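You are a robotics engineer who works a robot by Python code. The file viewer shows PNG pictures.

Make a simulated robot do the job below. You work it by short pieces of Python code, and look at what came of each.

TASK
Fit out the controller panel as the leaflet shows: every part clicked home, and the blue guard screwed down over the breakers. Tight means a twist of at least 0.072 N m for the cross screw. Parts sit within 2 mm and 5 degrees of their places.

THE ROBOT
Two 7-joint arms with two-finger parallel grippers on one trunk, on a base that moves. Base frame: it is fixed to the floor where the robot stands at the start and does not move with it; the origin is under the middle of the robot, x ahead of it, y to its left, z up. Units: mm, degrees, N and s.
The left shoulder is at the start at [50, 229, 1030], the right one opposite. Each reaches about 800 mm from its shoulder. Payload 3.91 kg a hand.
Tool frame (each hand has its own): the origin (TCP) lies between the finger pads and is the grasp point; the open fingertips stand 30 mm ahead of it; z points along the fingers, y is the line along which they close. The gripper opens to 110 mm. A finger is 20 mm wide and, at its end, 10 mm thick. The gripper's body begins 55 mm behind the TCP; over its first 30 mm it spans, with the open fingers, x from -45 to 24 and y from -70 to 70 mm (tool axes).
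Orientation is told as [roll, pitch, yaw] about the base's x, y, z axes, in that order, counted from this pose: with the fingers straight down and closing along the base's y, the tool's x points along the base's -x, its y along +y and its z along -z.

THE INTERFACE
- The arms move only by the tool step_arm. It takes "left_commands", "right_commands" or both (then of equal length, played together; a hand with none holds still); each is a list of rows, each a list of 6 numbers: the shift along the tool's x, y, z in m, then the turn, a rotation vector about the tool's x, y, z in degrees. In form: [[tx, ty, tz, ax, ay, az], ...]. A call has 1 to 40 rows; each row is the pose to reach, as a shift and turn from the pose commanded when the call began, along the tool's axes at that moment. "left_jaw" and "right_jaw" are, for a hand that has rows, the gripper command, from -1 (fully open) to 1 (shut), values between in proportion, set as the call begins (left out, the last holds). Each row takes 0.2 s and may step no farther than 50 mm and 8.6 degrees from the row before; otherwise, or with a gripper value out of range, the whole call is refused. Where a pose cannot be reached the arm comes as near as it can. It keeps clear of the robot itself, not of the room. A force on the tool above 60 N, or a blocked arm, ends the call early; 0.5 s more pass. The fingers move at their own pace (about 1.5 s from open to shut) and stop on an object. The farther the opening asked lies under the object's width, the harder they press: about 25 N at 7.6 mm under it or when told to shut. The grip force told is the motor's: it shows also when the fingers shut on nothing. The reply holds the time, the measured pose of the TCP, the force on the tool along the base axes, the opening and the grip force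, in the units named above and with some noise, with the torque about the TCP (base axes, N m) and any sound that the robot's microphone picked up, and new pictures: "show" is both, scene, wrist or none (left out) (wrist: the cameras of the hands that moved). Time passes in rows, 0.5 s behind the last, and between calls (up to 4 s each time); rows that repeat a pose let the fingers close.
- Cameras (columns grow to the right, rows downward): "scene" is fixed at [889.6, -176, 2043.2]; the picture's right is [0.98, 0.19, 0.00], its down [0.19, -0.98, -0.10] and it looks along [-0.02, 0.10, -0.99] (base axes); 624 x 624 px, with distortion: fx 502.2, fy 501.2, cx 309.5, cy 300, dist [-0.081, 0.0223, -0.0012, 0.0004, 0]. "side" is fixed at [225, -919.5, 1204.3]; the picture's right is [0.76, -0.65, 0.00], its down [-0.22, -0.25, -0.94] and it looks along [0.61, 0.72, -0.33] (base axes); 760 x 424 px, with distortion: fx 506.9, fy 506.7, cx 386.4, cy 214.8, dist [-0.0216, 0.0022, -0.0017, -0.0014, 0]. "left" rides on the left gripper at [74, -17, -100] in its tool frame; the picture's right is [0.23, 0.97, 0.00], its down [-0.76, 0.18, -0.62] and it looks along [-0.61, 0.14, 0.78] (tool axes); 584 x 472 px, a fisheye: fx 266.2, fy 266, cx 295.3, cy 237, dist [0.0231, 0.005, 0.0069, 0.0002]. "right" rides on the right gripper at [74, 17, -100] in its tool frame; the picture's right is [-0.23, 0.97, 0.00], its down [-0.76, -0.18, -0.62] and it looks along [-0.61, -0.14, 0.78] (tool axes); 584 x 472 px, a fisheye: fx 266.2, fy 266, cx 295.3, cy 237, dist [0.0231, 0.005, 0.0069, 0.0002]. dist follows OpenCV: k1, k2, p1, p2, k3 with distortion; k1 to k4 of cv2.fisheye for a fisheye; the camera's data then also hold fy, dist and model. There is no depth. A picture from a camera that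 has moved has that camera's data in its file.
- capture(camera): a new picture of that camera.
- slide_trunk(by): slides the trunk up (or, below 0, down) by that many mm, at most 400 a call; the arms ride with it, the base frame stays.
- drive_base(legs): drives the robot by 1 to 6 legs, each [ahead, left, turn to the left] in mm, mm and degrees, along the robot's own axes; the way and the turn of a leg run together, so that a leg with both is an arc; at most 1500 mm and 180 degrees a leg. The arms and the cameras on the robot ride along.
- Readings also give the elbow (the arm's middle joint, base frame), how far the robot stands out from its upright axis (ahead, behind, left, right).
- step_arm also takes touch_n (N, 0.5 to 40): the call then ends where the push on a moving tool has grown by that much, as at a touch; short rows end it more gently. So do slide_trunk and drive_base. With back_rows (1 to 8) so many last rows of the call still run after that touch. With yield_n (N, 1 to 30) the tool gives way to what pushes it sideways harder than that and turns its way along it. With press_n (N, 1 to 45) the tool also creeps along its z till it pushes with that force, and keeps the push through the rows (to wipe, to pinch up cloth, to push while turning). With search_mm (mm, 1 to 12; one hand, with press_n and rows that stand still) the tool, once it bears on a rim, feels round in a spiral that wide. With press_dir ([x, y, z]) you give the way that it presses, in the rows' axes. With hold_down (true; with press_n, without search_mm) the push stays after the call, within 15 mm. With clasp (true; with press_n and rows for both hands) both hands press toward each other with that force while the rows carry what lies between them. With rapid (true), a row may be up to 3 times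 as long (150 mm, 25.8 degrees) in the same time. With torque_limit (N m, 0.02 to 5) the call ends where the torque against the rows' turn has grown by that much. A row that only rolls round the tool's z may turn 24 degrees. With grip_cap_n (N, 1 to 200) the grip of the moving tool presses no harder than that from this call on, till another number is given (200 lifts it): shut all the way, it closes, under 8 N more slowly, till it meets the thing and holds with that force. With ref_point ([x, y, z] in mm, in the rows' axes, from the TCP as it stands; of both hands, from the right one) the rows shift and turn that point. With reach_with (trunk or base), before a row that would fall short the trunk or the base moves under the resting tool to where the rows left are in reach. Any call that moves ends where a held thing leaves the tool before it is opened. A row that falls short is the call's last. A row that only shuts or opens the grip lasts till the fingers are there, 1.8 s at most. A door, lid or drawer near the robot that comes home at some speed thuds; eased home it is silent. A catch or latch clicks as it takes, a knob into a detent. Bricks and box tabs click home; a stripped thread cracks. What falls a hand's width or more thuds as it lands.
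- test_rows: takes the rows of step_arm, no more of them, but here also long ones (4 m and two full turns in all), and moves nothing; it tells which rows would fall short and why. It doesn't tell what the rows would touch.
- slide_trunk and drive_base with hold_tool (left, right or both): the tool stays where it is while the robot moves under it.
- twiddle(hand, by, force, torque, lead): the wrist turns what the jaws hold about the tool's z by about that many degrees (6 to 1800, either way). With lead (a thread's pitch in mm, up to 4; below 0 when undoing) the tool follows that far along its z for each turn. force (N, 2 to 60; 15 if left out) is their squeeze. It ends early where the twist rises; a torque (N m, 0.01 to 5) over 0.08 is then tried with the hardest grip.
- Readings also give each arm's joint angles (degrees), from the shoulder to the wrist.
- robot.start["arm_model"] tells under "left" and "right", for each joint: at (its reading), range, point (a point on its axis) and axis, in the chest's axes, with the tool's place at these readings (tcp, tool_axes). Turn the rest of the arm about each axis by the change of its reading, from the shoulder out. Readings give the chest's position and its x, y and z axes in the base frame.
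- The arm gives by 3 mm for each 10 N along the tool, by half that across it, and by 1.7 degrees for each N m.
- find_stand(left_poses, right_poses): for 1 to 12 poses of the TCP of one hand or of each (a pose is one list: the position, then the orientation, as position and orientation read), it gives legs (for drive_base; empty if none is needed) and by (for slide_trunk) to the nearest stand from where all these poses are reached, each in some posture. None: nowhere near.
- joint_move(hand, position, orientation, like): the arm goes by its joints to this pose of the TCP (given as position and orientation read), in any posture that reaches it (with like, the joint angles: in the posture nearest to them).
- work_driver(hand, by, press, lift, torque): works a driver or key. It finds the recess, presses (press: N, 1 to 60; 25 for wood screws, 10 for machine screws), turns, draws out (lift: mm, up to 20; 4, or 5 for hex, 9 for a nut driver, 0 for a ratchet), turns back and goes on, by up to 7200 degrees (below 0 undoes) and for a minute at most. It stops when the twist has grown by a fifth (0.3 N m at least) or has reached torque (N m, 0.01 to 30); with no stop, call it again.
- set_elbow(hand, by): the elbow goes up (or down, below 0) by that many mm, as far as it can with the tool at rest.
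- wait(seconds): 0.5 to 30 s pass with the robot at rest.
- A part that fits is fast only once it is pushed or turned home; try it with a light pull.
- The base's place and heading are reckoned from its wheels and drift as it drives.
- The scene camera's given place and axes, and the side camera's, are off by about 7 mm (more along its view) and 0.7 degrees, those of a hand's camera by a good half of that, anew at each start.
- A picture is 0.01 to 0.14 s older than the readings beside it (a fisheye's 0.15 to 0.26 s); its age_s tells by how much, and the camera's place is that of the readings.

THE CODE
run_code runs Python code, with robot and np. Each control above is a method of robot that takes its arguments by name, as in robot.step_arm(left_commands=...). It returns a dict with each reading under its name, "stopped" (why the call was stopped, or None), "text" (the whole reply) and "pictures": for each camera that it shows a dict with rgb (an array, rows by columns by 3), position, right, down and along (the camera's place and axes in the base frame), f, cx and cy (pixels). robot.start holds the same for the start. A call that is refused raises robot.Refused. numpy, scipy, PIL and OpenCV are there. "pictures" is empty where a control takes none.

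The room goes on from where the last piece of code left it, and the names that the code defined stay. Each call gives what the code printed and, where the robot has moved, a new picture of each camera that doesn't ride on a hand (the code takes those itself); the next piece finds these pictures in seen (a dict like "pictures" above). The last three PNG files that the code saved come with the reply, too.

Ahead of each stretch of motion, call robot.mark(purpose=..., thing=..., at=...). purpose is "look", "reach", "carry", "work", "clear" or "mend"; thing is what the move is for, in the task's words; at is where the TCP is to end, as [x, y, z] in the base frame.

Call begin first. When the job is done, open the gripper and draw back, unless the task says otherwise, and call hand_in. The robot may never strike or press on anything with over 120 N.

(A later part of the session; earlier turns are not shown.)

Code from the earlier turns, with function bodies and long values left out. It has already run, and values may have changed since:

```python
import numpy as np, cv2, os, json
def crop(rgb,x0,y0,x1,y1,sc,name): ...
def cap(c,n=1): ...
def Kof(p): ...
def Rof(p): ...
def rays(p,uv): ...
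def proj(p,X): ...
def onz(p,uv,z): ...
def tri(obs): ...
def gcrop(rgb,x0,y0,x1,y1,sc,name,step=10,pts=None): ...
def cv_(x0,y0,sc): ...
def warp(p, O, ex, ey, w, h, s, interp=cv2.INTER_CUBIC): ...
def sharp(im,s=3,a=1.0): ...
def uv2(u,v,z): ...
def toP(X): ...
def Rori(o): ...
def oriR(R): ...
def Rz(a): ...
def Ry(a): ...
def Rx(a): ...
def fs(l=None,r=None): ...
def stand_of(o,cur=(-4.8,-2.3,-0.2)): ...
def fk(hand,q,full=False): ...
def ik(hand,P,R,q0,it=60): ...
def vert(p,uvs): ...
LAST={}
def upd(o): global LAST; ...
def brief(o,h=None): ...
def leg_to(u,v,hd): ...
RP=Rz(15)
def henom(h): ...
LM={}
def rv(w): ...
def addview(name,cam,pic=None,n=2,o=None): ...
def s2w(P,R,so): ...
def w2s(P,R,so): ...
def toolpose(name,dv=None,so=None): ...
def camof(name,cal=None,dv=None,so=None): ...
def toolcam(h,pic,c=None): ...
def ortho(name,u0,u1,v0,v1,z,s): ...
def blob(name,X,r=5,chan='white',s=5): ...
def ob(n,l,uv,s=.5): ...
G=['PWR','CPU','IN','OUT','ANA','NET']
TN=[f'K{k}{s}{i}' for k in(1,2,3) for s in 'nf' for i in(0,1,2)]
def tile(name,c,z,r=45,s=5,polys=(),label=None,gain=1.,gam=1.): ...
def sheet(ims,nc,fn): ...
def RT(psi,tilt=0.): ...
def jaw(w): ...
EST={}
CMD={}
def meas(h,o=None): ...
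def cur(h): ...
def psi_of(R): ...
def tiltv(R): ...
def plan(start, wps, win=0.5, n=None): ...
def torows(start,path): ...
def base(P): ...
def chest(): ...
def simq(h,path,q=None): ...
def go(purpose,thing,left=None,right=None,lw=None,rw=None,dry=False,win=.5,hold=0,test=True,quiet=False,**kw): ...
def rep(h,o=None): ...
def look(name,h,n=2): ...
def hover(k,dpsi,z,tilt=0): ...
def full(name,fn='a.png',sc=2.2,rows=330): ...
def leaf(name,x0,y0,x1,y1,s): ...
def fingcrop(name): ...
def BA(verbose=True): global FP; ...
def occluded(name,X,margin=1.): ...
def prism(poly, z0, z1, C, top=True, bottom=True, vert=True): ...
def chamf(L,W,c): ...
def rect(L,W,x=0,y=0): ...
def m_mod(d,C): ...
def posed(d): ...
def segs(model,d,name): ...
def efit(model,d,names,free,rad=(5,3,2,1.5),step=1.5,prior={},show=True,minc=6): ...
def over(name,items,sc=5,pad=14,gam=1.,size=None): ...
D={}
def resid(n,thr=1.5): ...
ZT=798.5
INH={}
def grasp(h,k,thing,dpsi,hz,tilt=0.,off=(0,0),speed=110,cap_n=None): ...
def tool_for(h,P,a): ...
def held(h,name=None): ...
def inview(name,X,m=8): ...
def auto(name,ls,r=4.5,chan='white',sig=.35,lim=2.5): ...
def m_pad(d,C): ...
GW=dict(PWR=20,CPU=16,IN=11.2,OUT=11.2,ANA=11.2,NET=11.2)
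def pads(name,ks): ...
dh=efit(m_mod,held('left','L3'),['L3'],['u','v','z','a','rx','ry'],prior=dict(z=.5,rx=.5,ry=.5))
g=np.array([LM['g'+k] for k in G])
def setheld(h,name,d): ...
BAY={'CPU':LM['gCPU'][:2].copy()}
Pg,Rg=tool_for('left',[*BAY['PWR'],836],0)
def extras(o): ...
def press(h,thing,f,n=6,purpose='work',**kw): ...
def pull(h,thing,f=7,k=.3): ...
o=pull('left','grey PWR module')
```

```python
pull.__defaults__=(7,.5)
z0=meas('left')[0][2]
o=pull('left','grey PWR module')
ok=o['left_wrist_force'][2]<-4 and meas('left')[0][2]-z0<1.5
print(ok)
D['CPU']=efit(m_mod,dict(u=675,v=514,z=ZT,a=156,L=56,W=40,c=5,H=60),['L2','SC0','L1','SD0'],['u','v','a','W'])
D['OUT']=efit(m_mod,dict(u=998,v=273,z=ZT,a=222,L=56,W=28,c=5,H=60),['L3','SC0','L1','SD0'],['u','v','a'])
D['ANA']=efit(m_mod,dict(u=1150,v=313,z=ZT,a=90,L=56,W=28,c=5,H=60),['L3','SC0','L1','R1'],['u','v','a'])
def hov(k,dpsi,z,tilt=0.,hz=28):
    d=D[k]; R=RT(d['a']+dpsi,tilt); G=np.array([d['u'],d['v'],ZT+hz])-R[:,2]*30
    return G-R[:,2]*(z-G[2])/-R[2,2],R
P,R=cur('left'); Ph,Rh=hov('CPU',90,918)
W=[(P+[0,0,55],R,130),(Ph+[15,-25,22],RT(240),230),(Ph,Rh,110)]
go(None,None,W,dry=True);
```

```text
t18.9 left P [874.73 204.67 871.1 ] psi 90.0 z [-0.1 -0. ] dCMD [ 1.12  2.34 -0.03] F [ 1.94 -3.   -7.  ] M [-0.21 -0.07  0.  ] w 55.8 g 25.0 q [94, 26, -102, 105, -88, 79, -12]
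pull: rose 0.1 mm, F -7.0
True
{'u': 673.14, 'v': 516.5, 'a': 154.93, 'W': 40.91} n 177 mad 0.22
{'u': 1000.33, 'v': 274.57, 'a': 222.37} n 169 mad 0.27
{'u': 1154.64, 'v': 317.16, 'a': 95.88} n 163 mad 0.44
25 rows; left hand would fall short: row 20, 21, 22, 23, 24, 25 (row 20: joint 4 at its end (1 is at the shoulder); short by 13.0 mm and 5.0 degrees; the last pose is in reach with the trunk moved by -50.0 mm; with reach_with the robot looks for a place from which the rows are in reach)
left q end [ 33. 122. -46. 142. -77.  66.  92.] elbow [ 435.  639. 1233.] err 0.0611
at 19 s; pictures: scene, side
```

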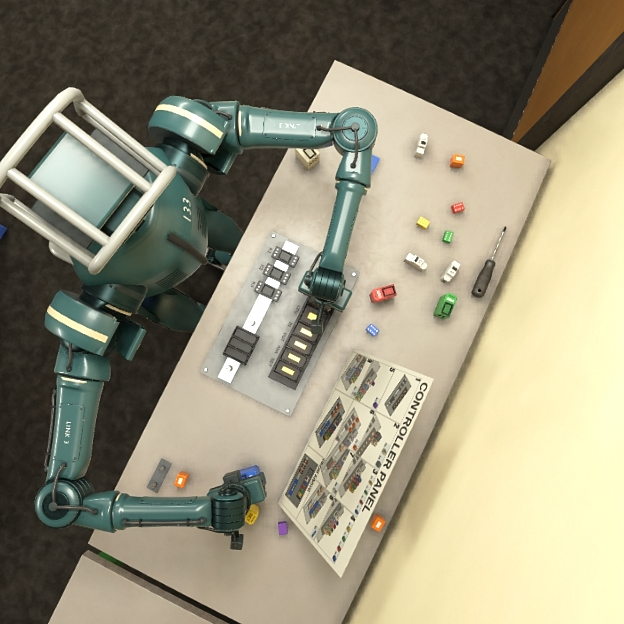

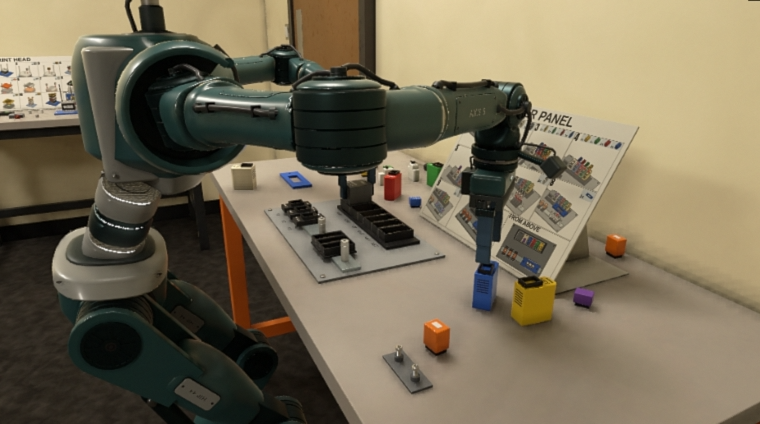

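```python
def go(purpose,thing,left=None,right=None,lw=None,rw=None,dry=False,win=.5,hold=0,pre=0,test=True,quiet=False,**kw):
    H={h:w for h,w in(('left',left),('right',right)) if w}
    S={h:cur(h) for h in H}; pr={h:(pre.get(h,0) if isinstance(pre,dict) else pre) for h in H}
    n=max(len(plan(S[h],H[h],win))+pr[h] for h in H)
    paths={h:[S[h]]*pr[h]+plan(S[h],H[h],win,None if kw.get('_free') else n-pr[h]) for h in H}; kw.pop('_free',None)
    for h in H: paths[h]+=[paths[h][-1]]*(hold+n-len(paths[h]))
    a={h+'_commands':torows(S[h],paths[h]) for h in H}
    if test or dry:
        t=robot.test_rows(**a)['text']
        if dry or 'short' in t: print(n,'rows;',t)
        if dry:
            for h in H: s=simq(h,paths[h]); print(h,'q end',s[-1][0].round(0),'elbow',s[-1][2].round(0),'err',round(max(x[1] for x in s),4))
            return paths
        if 'would fall short' in t: raise RuntimeError('short')
    for h,w in(('left',lw),('right',rw)):
        if w is not None: a[h+'_jaw']=jaw(w)
    if purpose: robot.mark(purpose=purpose,thing=thing,at=base(paths[list(H)[0]][-1][0]))
    o=upd(robot.step_arm(**a,**kw))
    for h in H:
        special=o['stopped'] or any(k in kw for k in('press_n','yield_n'))
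        EST[h]=None if special else paths[h][-1]; CMD[h]=paths[h][-1]
        if not quiet: rep(h,o)
    extras(o); return o
SEAT={}
def unload(h):
    P,R=meas(h); F=RP@np.array(LAST[h+'_wrist_force']); EST[h]=(P-F*[.2,.2,.5],R)
    if h in INH: SEAT[INH[h][0]]=held(h); INH.pop(h)
    return EST[h]
P,R=unload('left'); Ph,Rh=hov('CPU',90,918,-10)
W=[(P+[0,0,50],R,130),(Ph-Rh[:,2]*25+[15,-15,0],RT(240,-10),230),(Ph,Rh,110)]
o=go('reach','beige CPU module',W,lw=76,pre=2)
look('L4','left')
d=efit(m_mod,dict(D['CPU'],W=40),['L4'],['u','v','a'])
full('L4'); sheet([over('L4',[(m_mod,d)],size=600)],1,'b.png')
```

```text
t25.5 left P [678.21 528.54 919.1 ] psi -114.9 z [-4.33 -8.85] dCMD [-1.77 -2.58  1.1 ] F [-0.31 -0.39  1.5 ] M [-0.02 -0.01  0.05] w 75.8 g 0.0 q [110, 112, -104, 136, -82, 99, 91]
L4 dis [-0.16  1.3  -0.62 -0.12 -0.11  0.21]
{'u': 673.39, 'v': 517.47, 'a': 156.56} n 90 mad 0.27
at 25 s; pictures: scene, side, a.png, b.png
```

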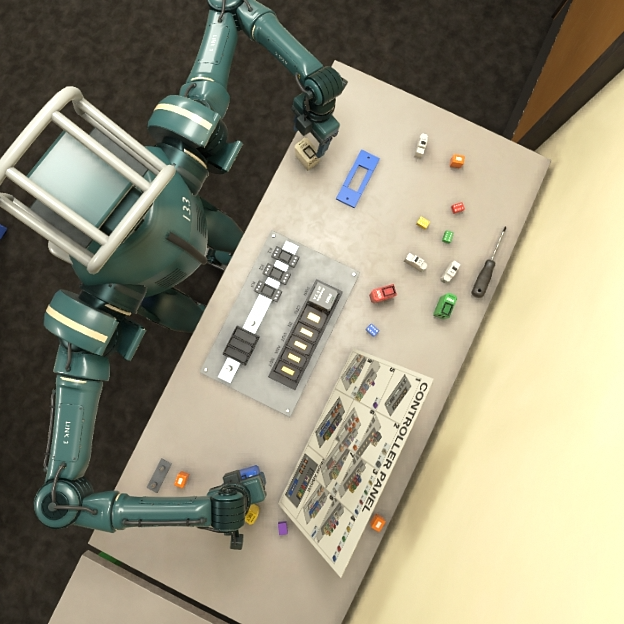

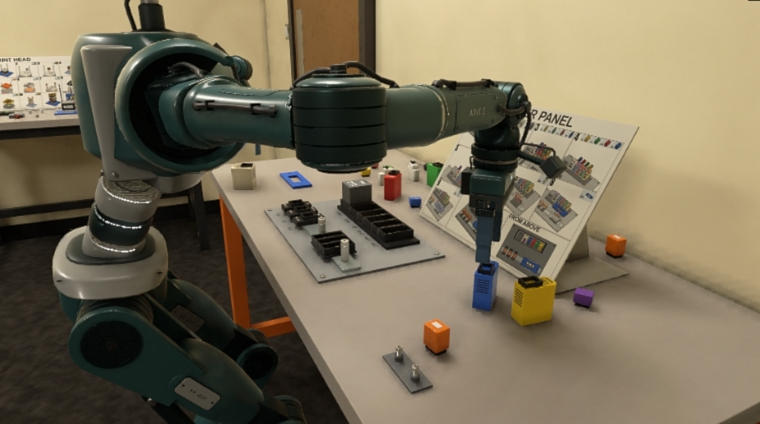

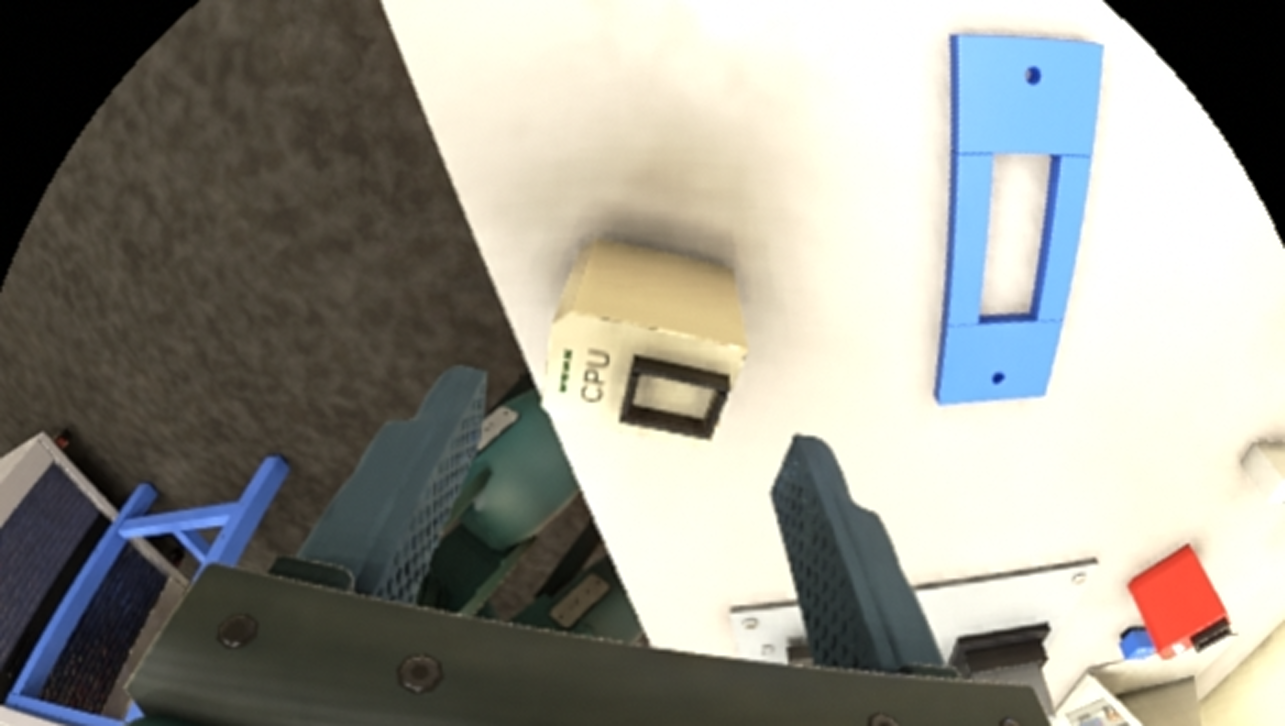

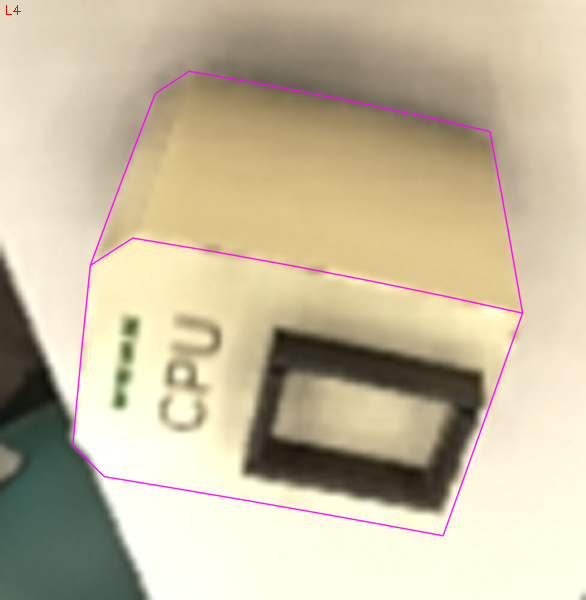

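```python
q=cv_(0,0,2.2)
for l,x in dict(guardh1=(998,378),guard1=(939,404),guard2=(1046,395),guard3=(957,34),guard4=(1103,44),A=(750,623),B=(1079,576),cpu_sock=(672,401)).items(): ob('L4',l,q(*x),.7)
BA(); D['CPU']=efit(m_mod,d,['L4'],['u','v','a'])
o=grasp('left','CPU','beige CPU module',90,28,-10)
assert 52<o['left_grip_width']<58
P,R=cur('left'); Pg,Rg=tool_for('left',[*BAY['CPU'],842],0)
o=go('carry','beige CPU module',[(P+[4,8,50],R,130),(np.array([790,260,945]),RT(130,-10),230),(Pg+[-10,-5,48],RT(93,-10),200),(Pg,Rg,90)])
look('L5','left'); full('L5')
```

```text
left [-1.48  3.99  3.41 -0.11 -0.12  0.25] +- [0.54 0.29 0.58 0.09 0.12 0.08]
right [ 4.12 -2.94  0.77  0.1  -0.1   0.4 ] +- [0.64 0.36 0.66 0.1  0.14 0.09]
FP [-0.27  1.05] {'R1': 1.37, 'R2': 0.64, 'L3': 0.33, 'L4': 0.94, 'fing': 0.56}  DV L4 [ 0.27 -0.47  0.21 -0.01 -0.02 -0.08]
{'u': 673.65, 'v': 516.66, 'a': 156.42} n 88 mad 0.28
t26.9 left P [676.43 523.2  855.5 ] psi -114.0 z [-4.09 -9.18] dCMD [ 0.7   1.77 -0.54] F [-0.1   0.39 -0.1 ] M [-0.01  0.02 -0.01] w 75.8 g 0.1 q [104, 112, -113, 136, -91, 86, 90]
t28.0 left P [676.56 523.13 855.7 ] psi -114.0 z [-4.   -9.22] dCMD [ 0.82  1.7  -0.34] F [-0.17  0.26  0.6 ] M [ 0.   -0.05  0.02] w 55.7 g 25.1 q [104, 112, -113, 136, -91, 86, 90]
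t33.6 left P [871.71 144.85 898.6 ] psi 89.7 z [-0.05  9.75] dCMD [-1.95  0.55 -0.94] F [ 0.27 -0.24 -1.3 ] M [-0.03  0.    0.03] w 55.7 g 25.2 q [97, 10, -100, 94, -85, 90, -8]
L5 dis [ 0.1   0.21 -1.1  -0.05  0.07  0.34]
at 34 s; pictures: scene, side, a.png
```

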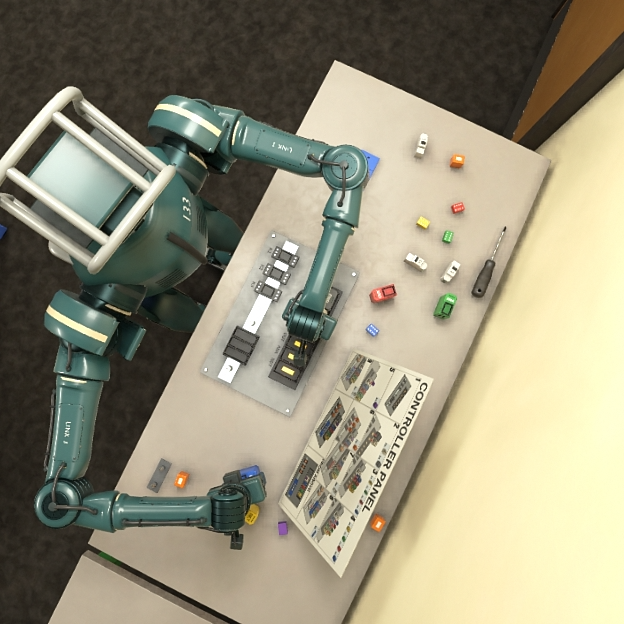

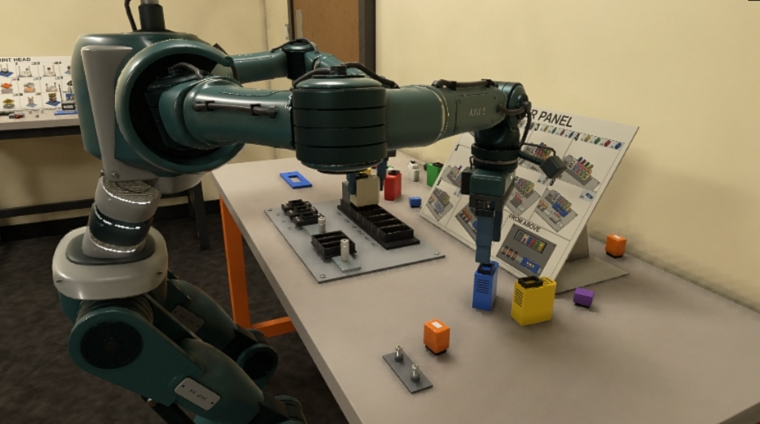

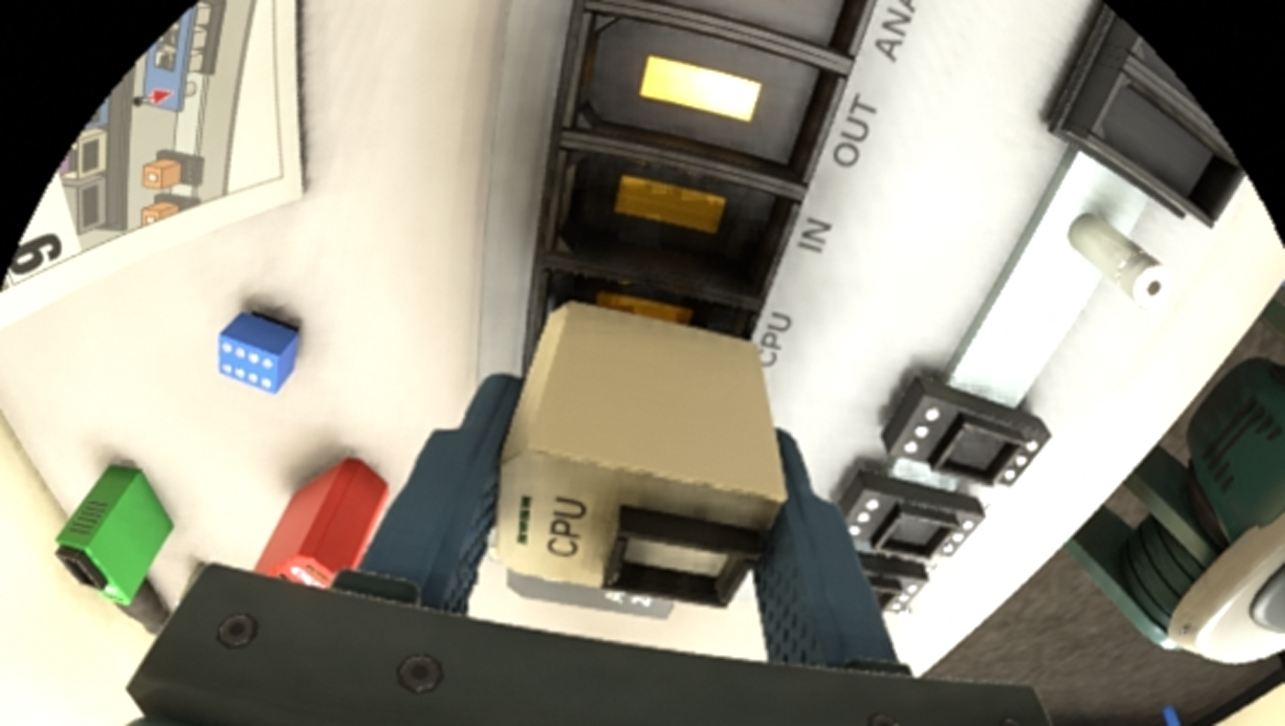

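```python
pads('L5',['IN','OUT']); ob('L5','post1',q(1154,287)); print(auto('L5',TN[6:],lim=3.5)); BA()
dh=efit(m_mod,held('left','L5'),['L5'],['u','v','z','a','rx','ry'],prior=dict(z=.5,rx=.7,ry=.5))
sheet([over('L5',[(m_mod,dh)],size=500)],1,'a.png')
setheld('left','L5',dh)
for k in G[1:]: BAY[k]=LM['g'+k][:2].copy()
print(BAY)
def insert(h,thing,xy,zrim,zseat,a=0,f=22,depth=7,above=5,n=6,pf=7,tn=6):
    Pg,Rg=tool_for(h,[*xy,zrim+above],a)
    o=go('carry',thing,**{h:[(Pg,Rg,25),(Pg-[0,0,above+depth],Rg,25)]},win=.1,test=False,touch_n=tn)
    zb=held(h)['z']; print('bottom %.1f'%zb)
    if o['stopped'] and zb>zrim-2.5: print('ON THE RIM'); return False
    o=press(h,thing,f,n); zb=held(h)['z']
    if 'snap' not in str(o.get('heard')) and 'click' not in str(o.get('heard')): print('NO SNAP'); return False
    z0=meas(h)[0][2]; o=pull(h,thing,pf)
    ok=o[h+'_wrist_force'][2]<-.5*pf and meas(h)[0][2]-z0<1.5 and abs(zb-zseat)<2; print('HOLDS' if ok else 'CHECK'); return ok
assert np.linalg.norm(np.array([dh['u'],dh['v']])-BAY['CPU'])<4
ok=insert('left','beige CPU module',BAY['CPU'],830,813)
```

```text
IN [ 0.09 -0.38 30.38 11.5   0.07]
OUT [ 0.07 -0.23 30.17 11.18  0.1 ]
[('K2n0', [-1.6, 0.3]), ('K2n1', [-1.6, 0.3]), ('K2n2', [-1.5, 0.1]), ('K2f2', [-1.1, 0.1]), ('K3n0', [-1.4, -0.1]), ('K3n1', [-1.5, 0.1]), ('K3n2', [-1.2, 0.0]), ('K3f0', [-1.2, -0.1]), ('K3f1', [-1.1, 0.0]), ('K3f2', [-1.1, -0.2])]
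left [-1.61  4.08  3.53 -0.09 -0.1   0.26] +- [0.5  0.28 0.55 0.09 0.11 0.07]
right [ 4.04 -2.99  0.84  0.09 -0.09  0.39] +- [0.62 0.35 0.64 0.1  0.13 0.09]
FP [-0.28  1.01] {'R1': 1.41, 'L3': 0.29, 'L4': 0.92, 'L5': 0.26, 'fing': 0.56}  DV L5 [ 0.08  0.4  -0.61  0.   -0.02 -0.05]
{'u': 872.09, 'v': 151.94, 'z': 841.41, 'a': -0.82, 'rx': -0.3, 'ry': -0.33} n 180 mad 0.36
in hand [ 3.03 -0.4  57.44] was [ 4.86 -0.   57.57]
{'CPU': array([873.42, 149.86]), 'PWR': array([873.66, 201.21]), 'IN': array([873.48, 109.12]), 'OUT': array([873.53,  74.19]), 'ANA': array([873.72,  39.04]), 'NET': array([873.93,   4.16])}
t35.3 left P [874.54 143.95 884.8 ] psi 90.5 z [-0.19 10.73] dCMD [1.1  1.22 4.72] F [ 0.07  1.67 -1.3 ] M [ 0.09 -0.01  0.04] w 55.7 g 24.9 q [96, 8, -101, 92, -86, 90, -7]
  >> {'stopped': "stopped in row 5 (left hand): the force on the tool changed by as much as was asked; the commanded pose now lies on the row's line, as far along as the tool got"}
bottom 827.8
ON THE RIM
at 35 s; pictures: scene, side, a.png
```

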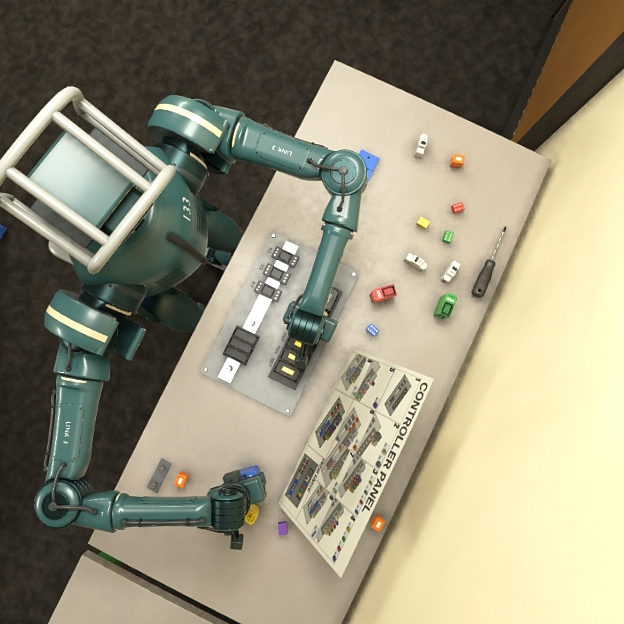

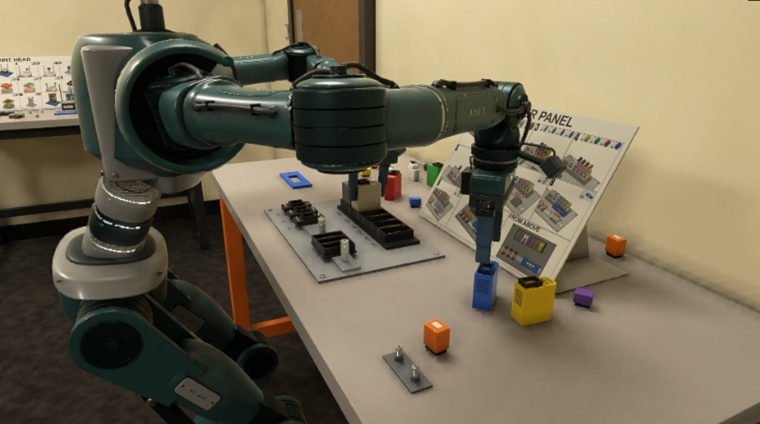

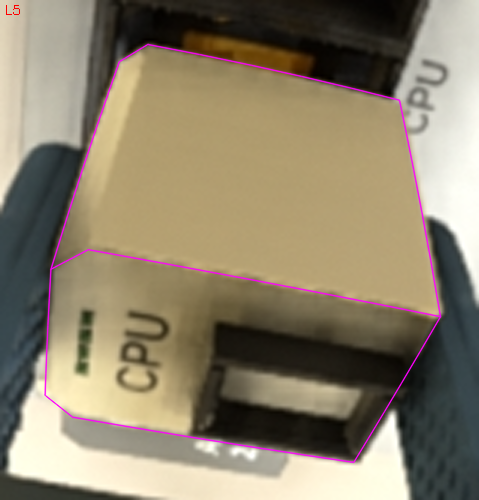

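```python
look('L6','left'); pads('L6',['IN','OUT']); auto('L6',TN[6:],lim=3.5); BA()
dh=efit(m_mod,held('left','L6'),['L6'],['u','v','z','a','rx','ry'],prior=dict(z=.5,rx=.7,ry=.5))
sheet([over('L6',[(m_mod,dh)],size=700,gam=.6,pad=25),tile('L6',(873,130),830,45,7.7,gam=.5)],2,'a.png')
```

```text
L6 dis [ 1.35  1.49 -0.99 -0.02 -0.14  0.19]
IN [-0.17  1.18 30.38 11.48 -0.13]
OUT [-0.26  1.04 30.06 11.09 -0.01]
left [-1.51  4.07  3.4  -0.08 -0.11  0.26] +- [0.48 0.28 0.54 0.09 0.11 0.07]
right [ 4.14 -3.    0.71  0.07 -0.1   0.4 ] +- [0.61 0.35 0.63 0.1  0.13 0.09]
FP [-0.27  1.06] {'R1': 1.43, 'L4': 0.92, 'L5': 0.22, 'L6': 0.33, 'fing': 0.55}  DV L6 [ 0.05 -0.59 -0.67 -0.02 -0.03  0.01]
{'u': 873.89, 'v': 149.81, 'z': 828.18, 'a': 1.14, 'rx': 0.75, 'ry': -0.22} n 177 mad 0.41
at 35 s; pictures: a.png
```

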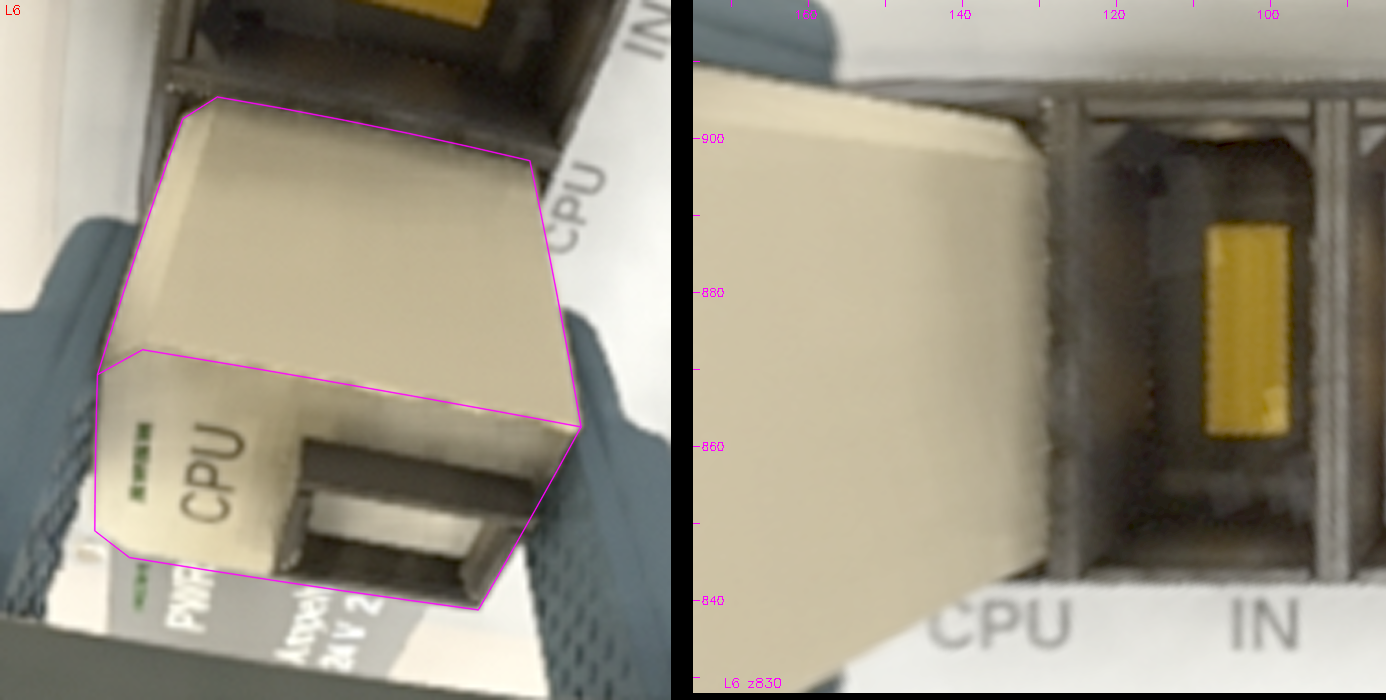

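```python
o=press('left','beige CPU module',22,n=6,search_mm=2)
print(o['text'][-500:])
```

```text
t38.7 left P [873.78 143.33 870.2 ] psi 90.1 z [ 0.08 10.64] dCMD [ 0.33  0.6  -9.88] F [-0.33  0.84  0.2 ] M [-0.02  0.04  0.  ] w 55.7 g 24.9 q [94, 8, -102, 92, -88, 89, -7]
  >> {'stopped': 'stopped in row 6 (left hand): it sank and bears again, or is held from two sides; the commanded pose is now the measured one', 'the left tool went since the first touch': [-0.4, 0.0, -10.7], 'heard': 'snap'}
bottom z 813.2
 turn about the tool's z of: [160.0, -180.0]
the left tool went since the first touch: [-0.4, 0.0, -10.7]
trunk travel left (down, up): [-320.0, 183.0]
robot x, y, heading: [482.5, 14.7, -14.5]
stands out: [493.0, 295.0, 311.0, 582.0]
chest position: [479.2, 16.8, 1099.9]
chest axes: [[0.9679, -0.2512, 0.0001], [0.2512, 0.9679, -0.0001], [-0.0001, 0.0001, 1.0]]
heard: snap
stopped in row 6 (left hand): it sank and bears again, or is held from two sides; the commanded pose is now the measured one
at 39 s; pictures: scene, side
```

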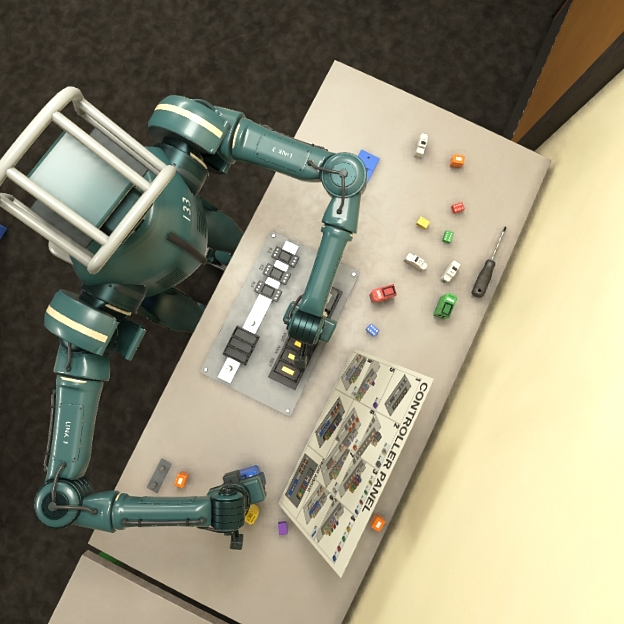

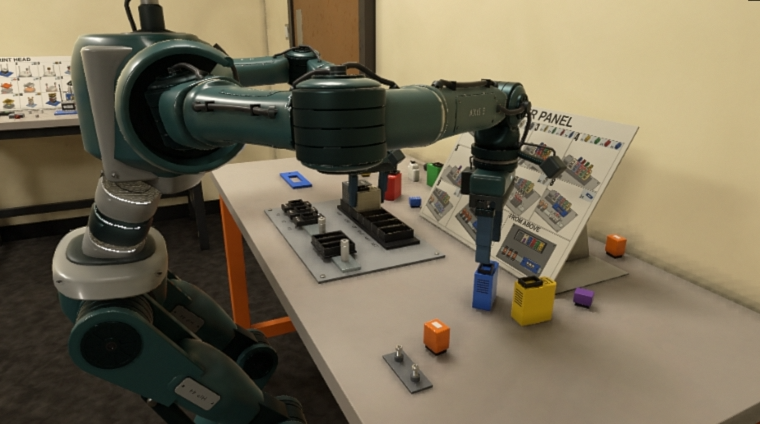

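```python
def check(h,thing,pf=7):
    z0=meas(h)[0][2]; o=pull(h,thing,pf); ok=o[h+'_wrist_force'][2]<-.5*pf and meas(h)[0][2]-z0<1.6; print('HOLDS' if ok else 'CHECK'); return ok
assert check('left','beige CPU module')
look('R3','right'); 
for l in('yel_sock','relay2top','holder3','blue_sock','leafBR','screw1','screw2'): pass
D['IN'].update(L=56,W=28,c=5,H=60,z=ZT); print(efit(m_mod,D['IN'],['R2'],['u','v','a'],show=False)); D['IN']=efit(m_mod,D['IN'],['R3'],['u','v','a'])
def gplan(h,k,dpsi,hz,tilt=0.,off=(0,0),speed=110):
    d=D[k]; P,Rp=posed(d); R=RT(d['a']+dpsi,tilt); G=P+Rp@np.r_[off,hz]-R[:,2]*30
    P0,_=cur(h); dist=(G-P0)@R[:,2]
    return [(G-R[:,2]*dist*.65,R,speed),(G,R,speed)],(k,R.T@(P-G),R.T@Rp)
def close(h,inh,**kw):
    P,R=cur(h); o=go(None,None,**{h:[(P,R,100)],h[0]+'w':0},win=.1,test=False,**kw); INH[h]=inh; return o[h+'_grip_width']
P,R=unload('left'); Ph,Rh=hov('OUT',-90,920)
Lw=[(P+[0,-8,52],R,130),(Ph+[-15,-15,14],RT(128),220),(Ph,Rh,110)]
Rw,inh=gplan('right','IN',90,28)
o=go('reach','red OUT module (left hand) and blue IN module (right hand)',Lw,Rw,lw=76,pre=dict(left=2))
robot.mark(purpose='reach',thing='blue IN module',at=base(cur('right')[0]))
w=close('right',inh); assert 52<w<58
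P,R=cur('right'); Pg,Rg=tool_for('right',[*BAY['IN'],840],0)
o=go('carry','blue IN module',None,[(P+[0,0,50],R,130),(Pg+[0,-22,28],Rg,230),(Pg,Rg,100)])
look('R4','right'); full('R4')
```

```text
t39.3 left P [873.78 143.33 870.2 ] psi 90.0 z [-0.2  10.64] dCMD [ 0.33  0.6  -9.88] F [  0.69  -0.64 -11.  ] M [-0.11 -0.04  0.  ] w 55.7 g 24.8 q [94, 8, -102, 92, -88, 89, -7]
pull: rose 0.0 mm, F -11.0
HOLDS
R3 dis [-0.21  0.52 -0.32  0.04 -0.08 -0.22]
{'u': 899.1152599672547, 'v': -261.16600885515106, 'z': 798.5, 'a': 42.40183091459407, 'L': 56, 'W': 28, 'c': 5, 'H': 60}
{'u': 899.33, 'v': -260.06, 'a': 42.69} n 112 mad 0.14
t43.4 left P [1001.23  274.28  917.8 ] psi 132.4 z [-0.07 -0.07] dCMD [ 0.9  -0.28 -2.2 ] F [ 0.71 -0.33  1.  ] M [0.02 0.01 0.01] w 76.0 g 0.0 q [96, 26, -97, 77, -84, 86, 2]
t43.4 right P [ 898.41 -259.62  856.4 ] psi 133.0 z [ 0.28 -0.01] dCMD [-0.92  0.44 -0.1 ] F [-0.63  0.04  0.9 ] M [-0.04  0.02 -0.03] w 76.2 g 0.0 q [95, 72, -106, 99, 90, -79, -106]
t45.0 right P [ 898.48 -259.5   856.3 ] psi 133.0 z [ 0.28 -0.01] dCMD [-0.85  0.56 -0.2 ] F [ 0.78 -0.21 -0.8 ] M [ 0.02  0.01 -0.01] w 55.9 g 24.6 q [95, 72, -106, 99, 90, -79, -106]
t48.2 right P [871.05 107.92 897.4 ] psi 90.2 z [ 0.4 -0.1] dCMD [-2.43 -1.19 -0.6 ] F [ 0.21  0.37 -1.6 ] M [-0.02  0.03  0.02] w 55.9 g 24.6 q [98, 21, -101, 103, 95, -80, -9]
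R4 dis [-0.59 -0.13  0.21  0.08  0.02 -0.29]
at 48 s; pictures: scene, side, a.png
```

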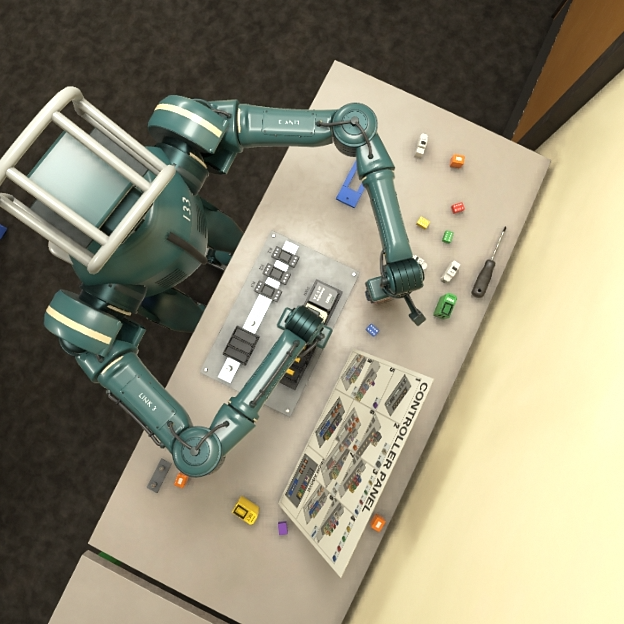

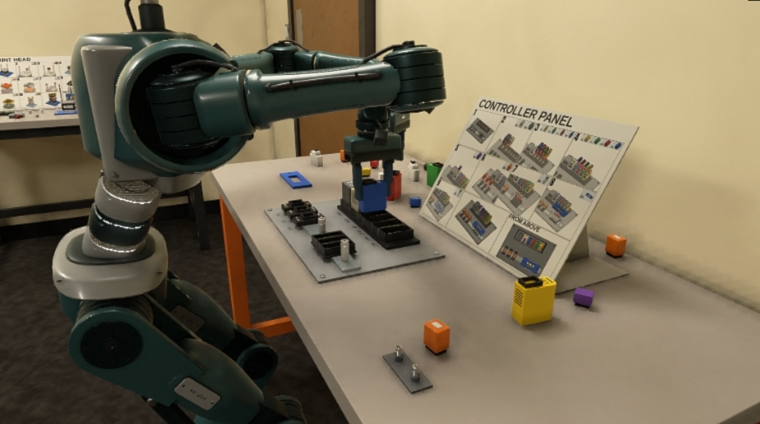

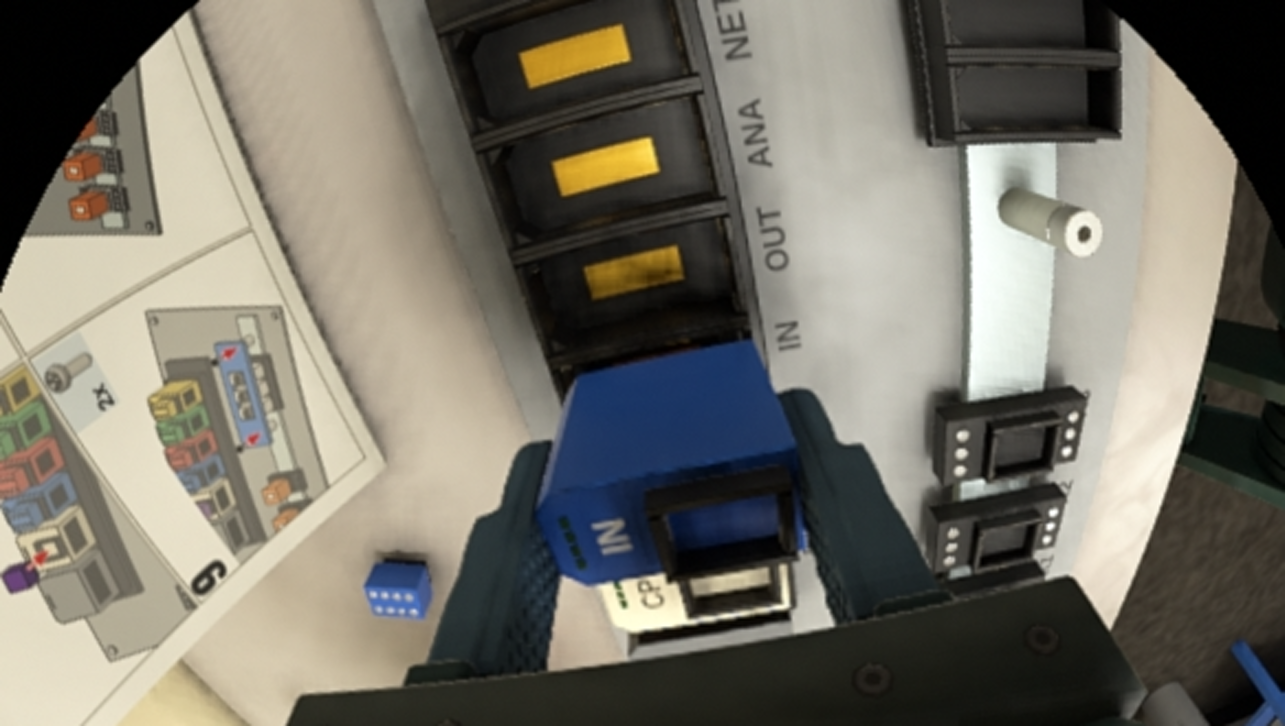

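```python
pull.__defaults__=(7,.36)
pads('R4',['OUT','ANA','NET']); ob('R4','post1',q(1083,233)); ob('R4','leafBL',q(386,463),.7); print(auto('R4',TN[6:],lim=3.5)); BA()
def fitheld(h,name,model=m_mod,size=500,fn='a.png',free=('u','v','z','a','rx','ry'),prior=None,gam=.7,**kw):
    d0=held(h,name); d=efit(model,d0,[name],list(free),prior=prior or {k:s for k,s in dict(z=.3,a=.1,rx=.3,ry=.1).items() if k in free},**kw)
    sheet([over(name,[(model,d)],size=size,gam=gam)],1,fn); setheld(h,name,d); return d
dh=fitheld('right','R4')
for k in G[2:]: BAY[k]=LM['g'+k][:2].copy()
print(BAY)
def insert(h,thing,xy,zrim,zseat,a=0,f=22,above=2,pf=7,smm=2):
    Pg,Rg=tool_for(h,[*xy,zrim+above],a)
    o=go('carry',thing,**{h:[(Pg,Rg,40)]},win=.2,test=False)
    o=press(h,thing,f,6,search_mm=smm); zb=held(h)['z']
    if 'snap' not in str(o.get('heard')) and 'click' not in str(o.get('heard')): print('NO SNAP'); return False
    return check(h,thing,pf) and abs(zb-zseat)<2
assert np.linalg.norm(np.array([dh['u'],dh['v']])-BAY['IN'])<4
ok=insert('right','blue IN module',BAY['IN'],830,813); print(ok)
look('L7','left'); d=efit(m_mod,D['OUT'],['L7'],['u','v','a']); full('L7','b.png')
```

```text
OUT [ 0.33  0.26 29.94 11.22  0.14]
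ANA [ 0.24  0.71 29.98 11.11  0.1 ]
NET [ 0.08  0.85 29.99 11.2   0.01]
[('K2n0', [0.2, -1.0]), ('K2n1', [0.1, -0.7]), ('K2n2', [0.1, -0.4]), ('K2f2', [-0.2, -0.5]), ('K3n0', [0.2, -0.4]), ('K3n1', [0.1, -0.5]), ('K3n2', [0.2, -0.3]), ('K3f0', [-0.0, -0.5]), ('K3f1', [0.1, -0.5]), ('K3f2', [0.2, -0.3])]
left [-1.48  3.99  3.39 -0.1  -0.12  0.23] +- [0.47 0.27 0.53 0.09 0.1  0.07]
right [ 4.21 -2.86  0.5   0.08 -0.09  0.47] +- [0.54 0.33 0.58 0.09 0.12 0.08]
FP [-0.26  1.1 ] {'R1': 1.41, 'L5': 0.23, 'L6': 0.33, 'R4': 0.3, 'fing': 0.53}  DV R4 [ 0.03 -0.16  0.27 -0.01  0.01 -0.07]
{'u': 871.32, 'v': 107.58, 'z': 839.77, 'a': -1.55, 'rx': -0.0, 'ry': -0.35} n 155 mad 0.34
in hand [ 0.38  0.18 57.8 ] was [ 0.  0. 58.]
{'CPU': array([873.42, 149.86]), 'PWR': array([873.66, 201.21]), 'IN': array([873.55, 109.25]), 'OUT': array([873.64,  74.38]), 'ANA': array([873.77,  39.49]), 'NET': array([873.78,   4.65])}
t49.1 right P [874.1  110.81 891.  ] psi 91.7 z [-0.2  -0.01] dCMD [0.38 1.09 1.2 ] F [-0.33 -0.3  -1.2 ] M [ 0.    0.02 -0.01] w 55.9 g 24.6 q [97, 21, -101, 102, 95, -80, -11]
t52.3 right P [874.23 110.74 871.  ] psi 90.7 z [-0.1 -0.2] dCMD [  0.5    1.02 -18.8 ] F [-3.14 -1.05  1.4 ] M [-0.03 -0.01  0.  ] w 55.9 g 24.0 q [95, 20, -102, 102, 92, -79, -10]
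  >> {'stopped': 'stopped in row 6 (right hand): it sank and bears again, or is held from two sides; the commanded pose is now the measured one', 'the right tool went since the first touch': [0.3, 0.3, -14.9], 'heard': 'snap'}
bottom z 813.2
t52.8 right P [874.32 110.77 871.  ] psi 90.7 z [-0.2 -0.3] dCMD [  0.6    1.04 -18.8 ] F [-0.84 -0.74 -7.  ] M [-0.   -0.03 -0.06] w 55.9 g 24.9 q [95, 20, -102, 102, 92, -79, -10]
pull: rose 0.0 mm, F -7.0
HOLDS
True
L7 dis [-1.18 -0.3  -0.24 -0.03  0.12 -0.01]
{'u': 1000.29, 'v': 275.65, 'a': 222.48} n 113 mad 0.23
at 53 s; pictures: scene, side, a.png, b.png
```

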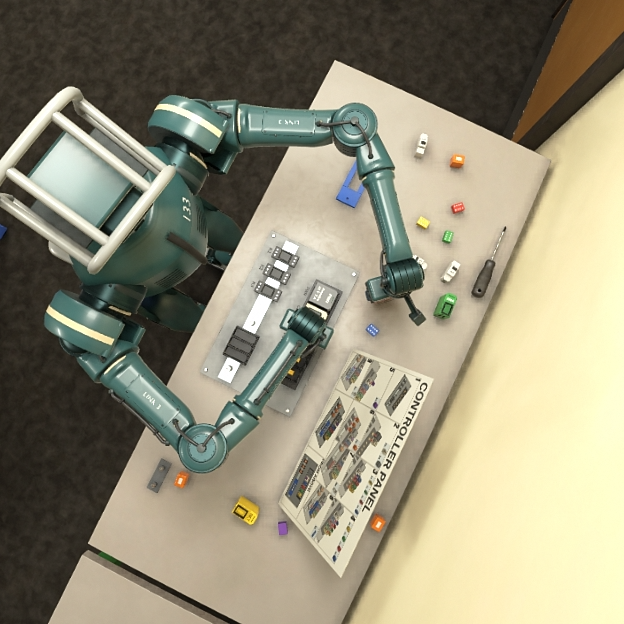

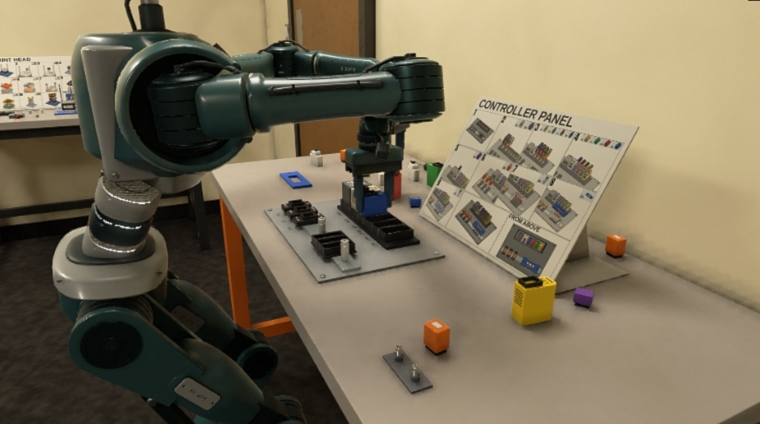

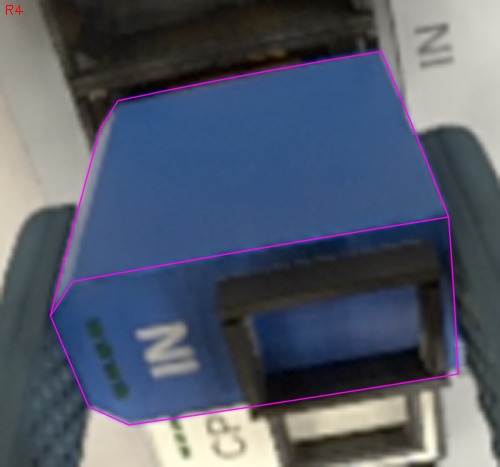

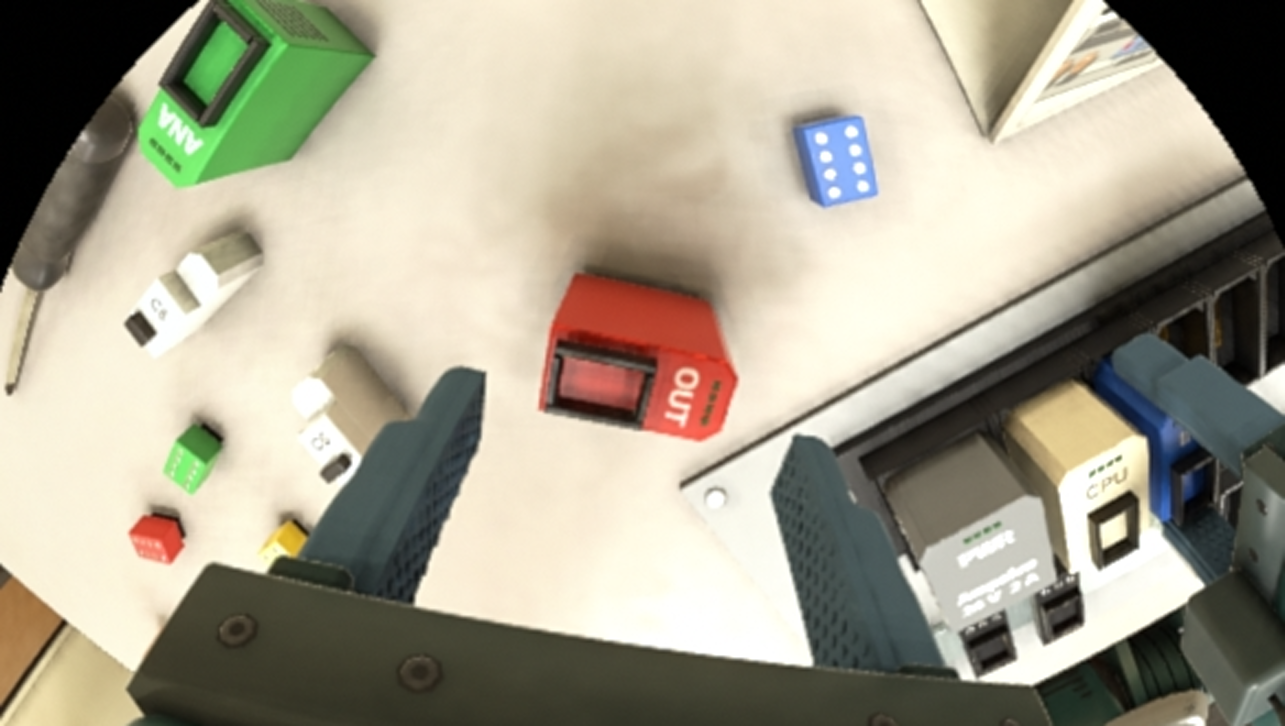

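```python
ob('L7','B',q(715,497)); ob('L7','leafBL',q(994,141),.8); ob('L7','blue_plug',q(840,162),.7); ob('L7','red_sock',q(601,388),.8); BA(False)
D['OUT']=efit(m_mod,d,['L7'],['u','v','a'])
D['NET'].update(L=56,W=28,c=5,H=60,z=ZT,a=-6); D['NET']=efit(m_mod,D['NET'],['R2','SC0','SD0'],['u','v','a'])
P,R=unload('right'); Ph,Rh=hov('NET',90,920)
Rw=[(P+[0,0,52],R,130),(Ph+[-5,25,12],Rh,230),(Ph,Rh,110)]
Lw,inh=gplan('left','OUT',-90,28)
o=go('reach','red OUT module (left hand) and yellow NET module (right hand)',Lw,Rw,rw=76,pre=dict(right=2))
robot.mark(purpose='reach',thing='red OUT module',at=base(cur('left')[0]))
w=close('left',inh); assert 52<w<58
P,R=cur('left'); Pg,Rg=tool_for('left',[*BAY['OUT'],840],0)
o=go('carry','red OUT module',[(P+[0,0,60],R,140),(np.array([955,200,952]),RT(185),230),(Pg+[5,-2,52],RT(266),230),(Pg,Rg,100)])
look('L8','left'); full('L8')
```

```text
{'u': 999.93, 'v': 275.36, 'a': 222.45} n 113 mad 0.25
{'u': 933.19, 'v': -334.46, 'a': -6.43} n 163 mad 0.32
t57.5 left P [1000.12  276.47  856.8 ] psi 132.4 z [0. 0.] dCMD [0.19 1.11 0.3 ] F [ 0.34 -0.12 -1.  ] M [-0.01 -0.    0.03] w 76.0 g 0.1 q [90, 26, -100, 76, -88, 81, 2]
t57.5 right P [ 933.53 -335.83  919.1 ] psi 83.8 z [0.11 0.09] dCMD [ 0.34 -1.37 -0.9 ] F [ 0.05 -0.19  0.7 ] M [0.   0.   0.02] w 75.4 g 0.1 q [100, 70, -102, 81, 94, -88, -73]
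t58.5 left P [1000.15  276.37  856.8 ] psi 132.4 z [0. 0.] dCMD [0.22 1.01 0.3 ] F [-0.64  0.45  0.4 ] M [-0.   -0.02 -0.01] w 55.6 g 25.0 q [90, 26, -100, 76, -88, 81, 2]
t63.7 left P [873.19  74.43 897.7 ] psi -90.1 z [-0.1  0.1] dCMD [-0.45  0.06 -0.3 ] F [-0.04 -0.63 -1.5 ] M [0.01 0.   0.04] w 55.6 g 24.3 q [100, 2, -104, 87, -78, 77, 172]
L8 dis [-1.42 -0.57 -0.21 -0.01 -0.02  0.13]
at 64 s; pictures: scene, side, a.png
```

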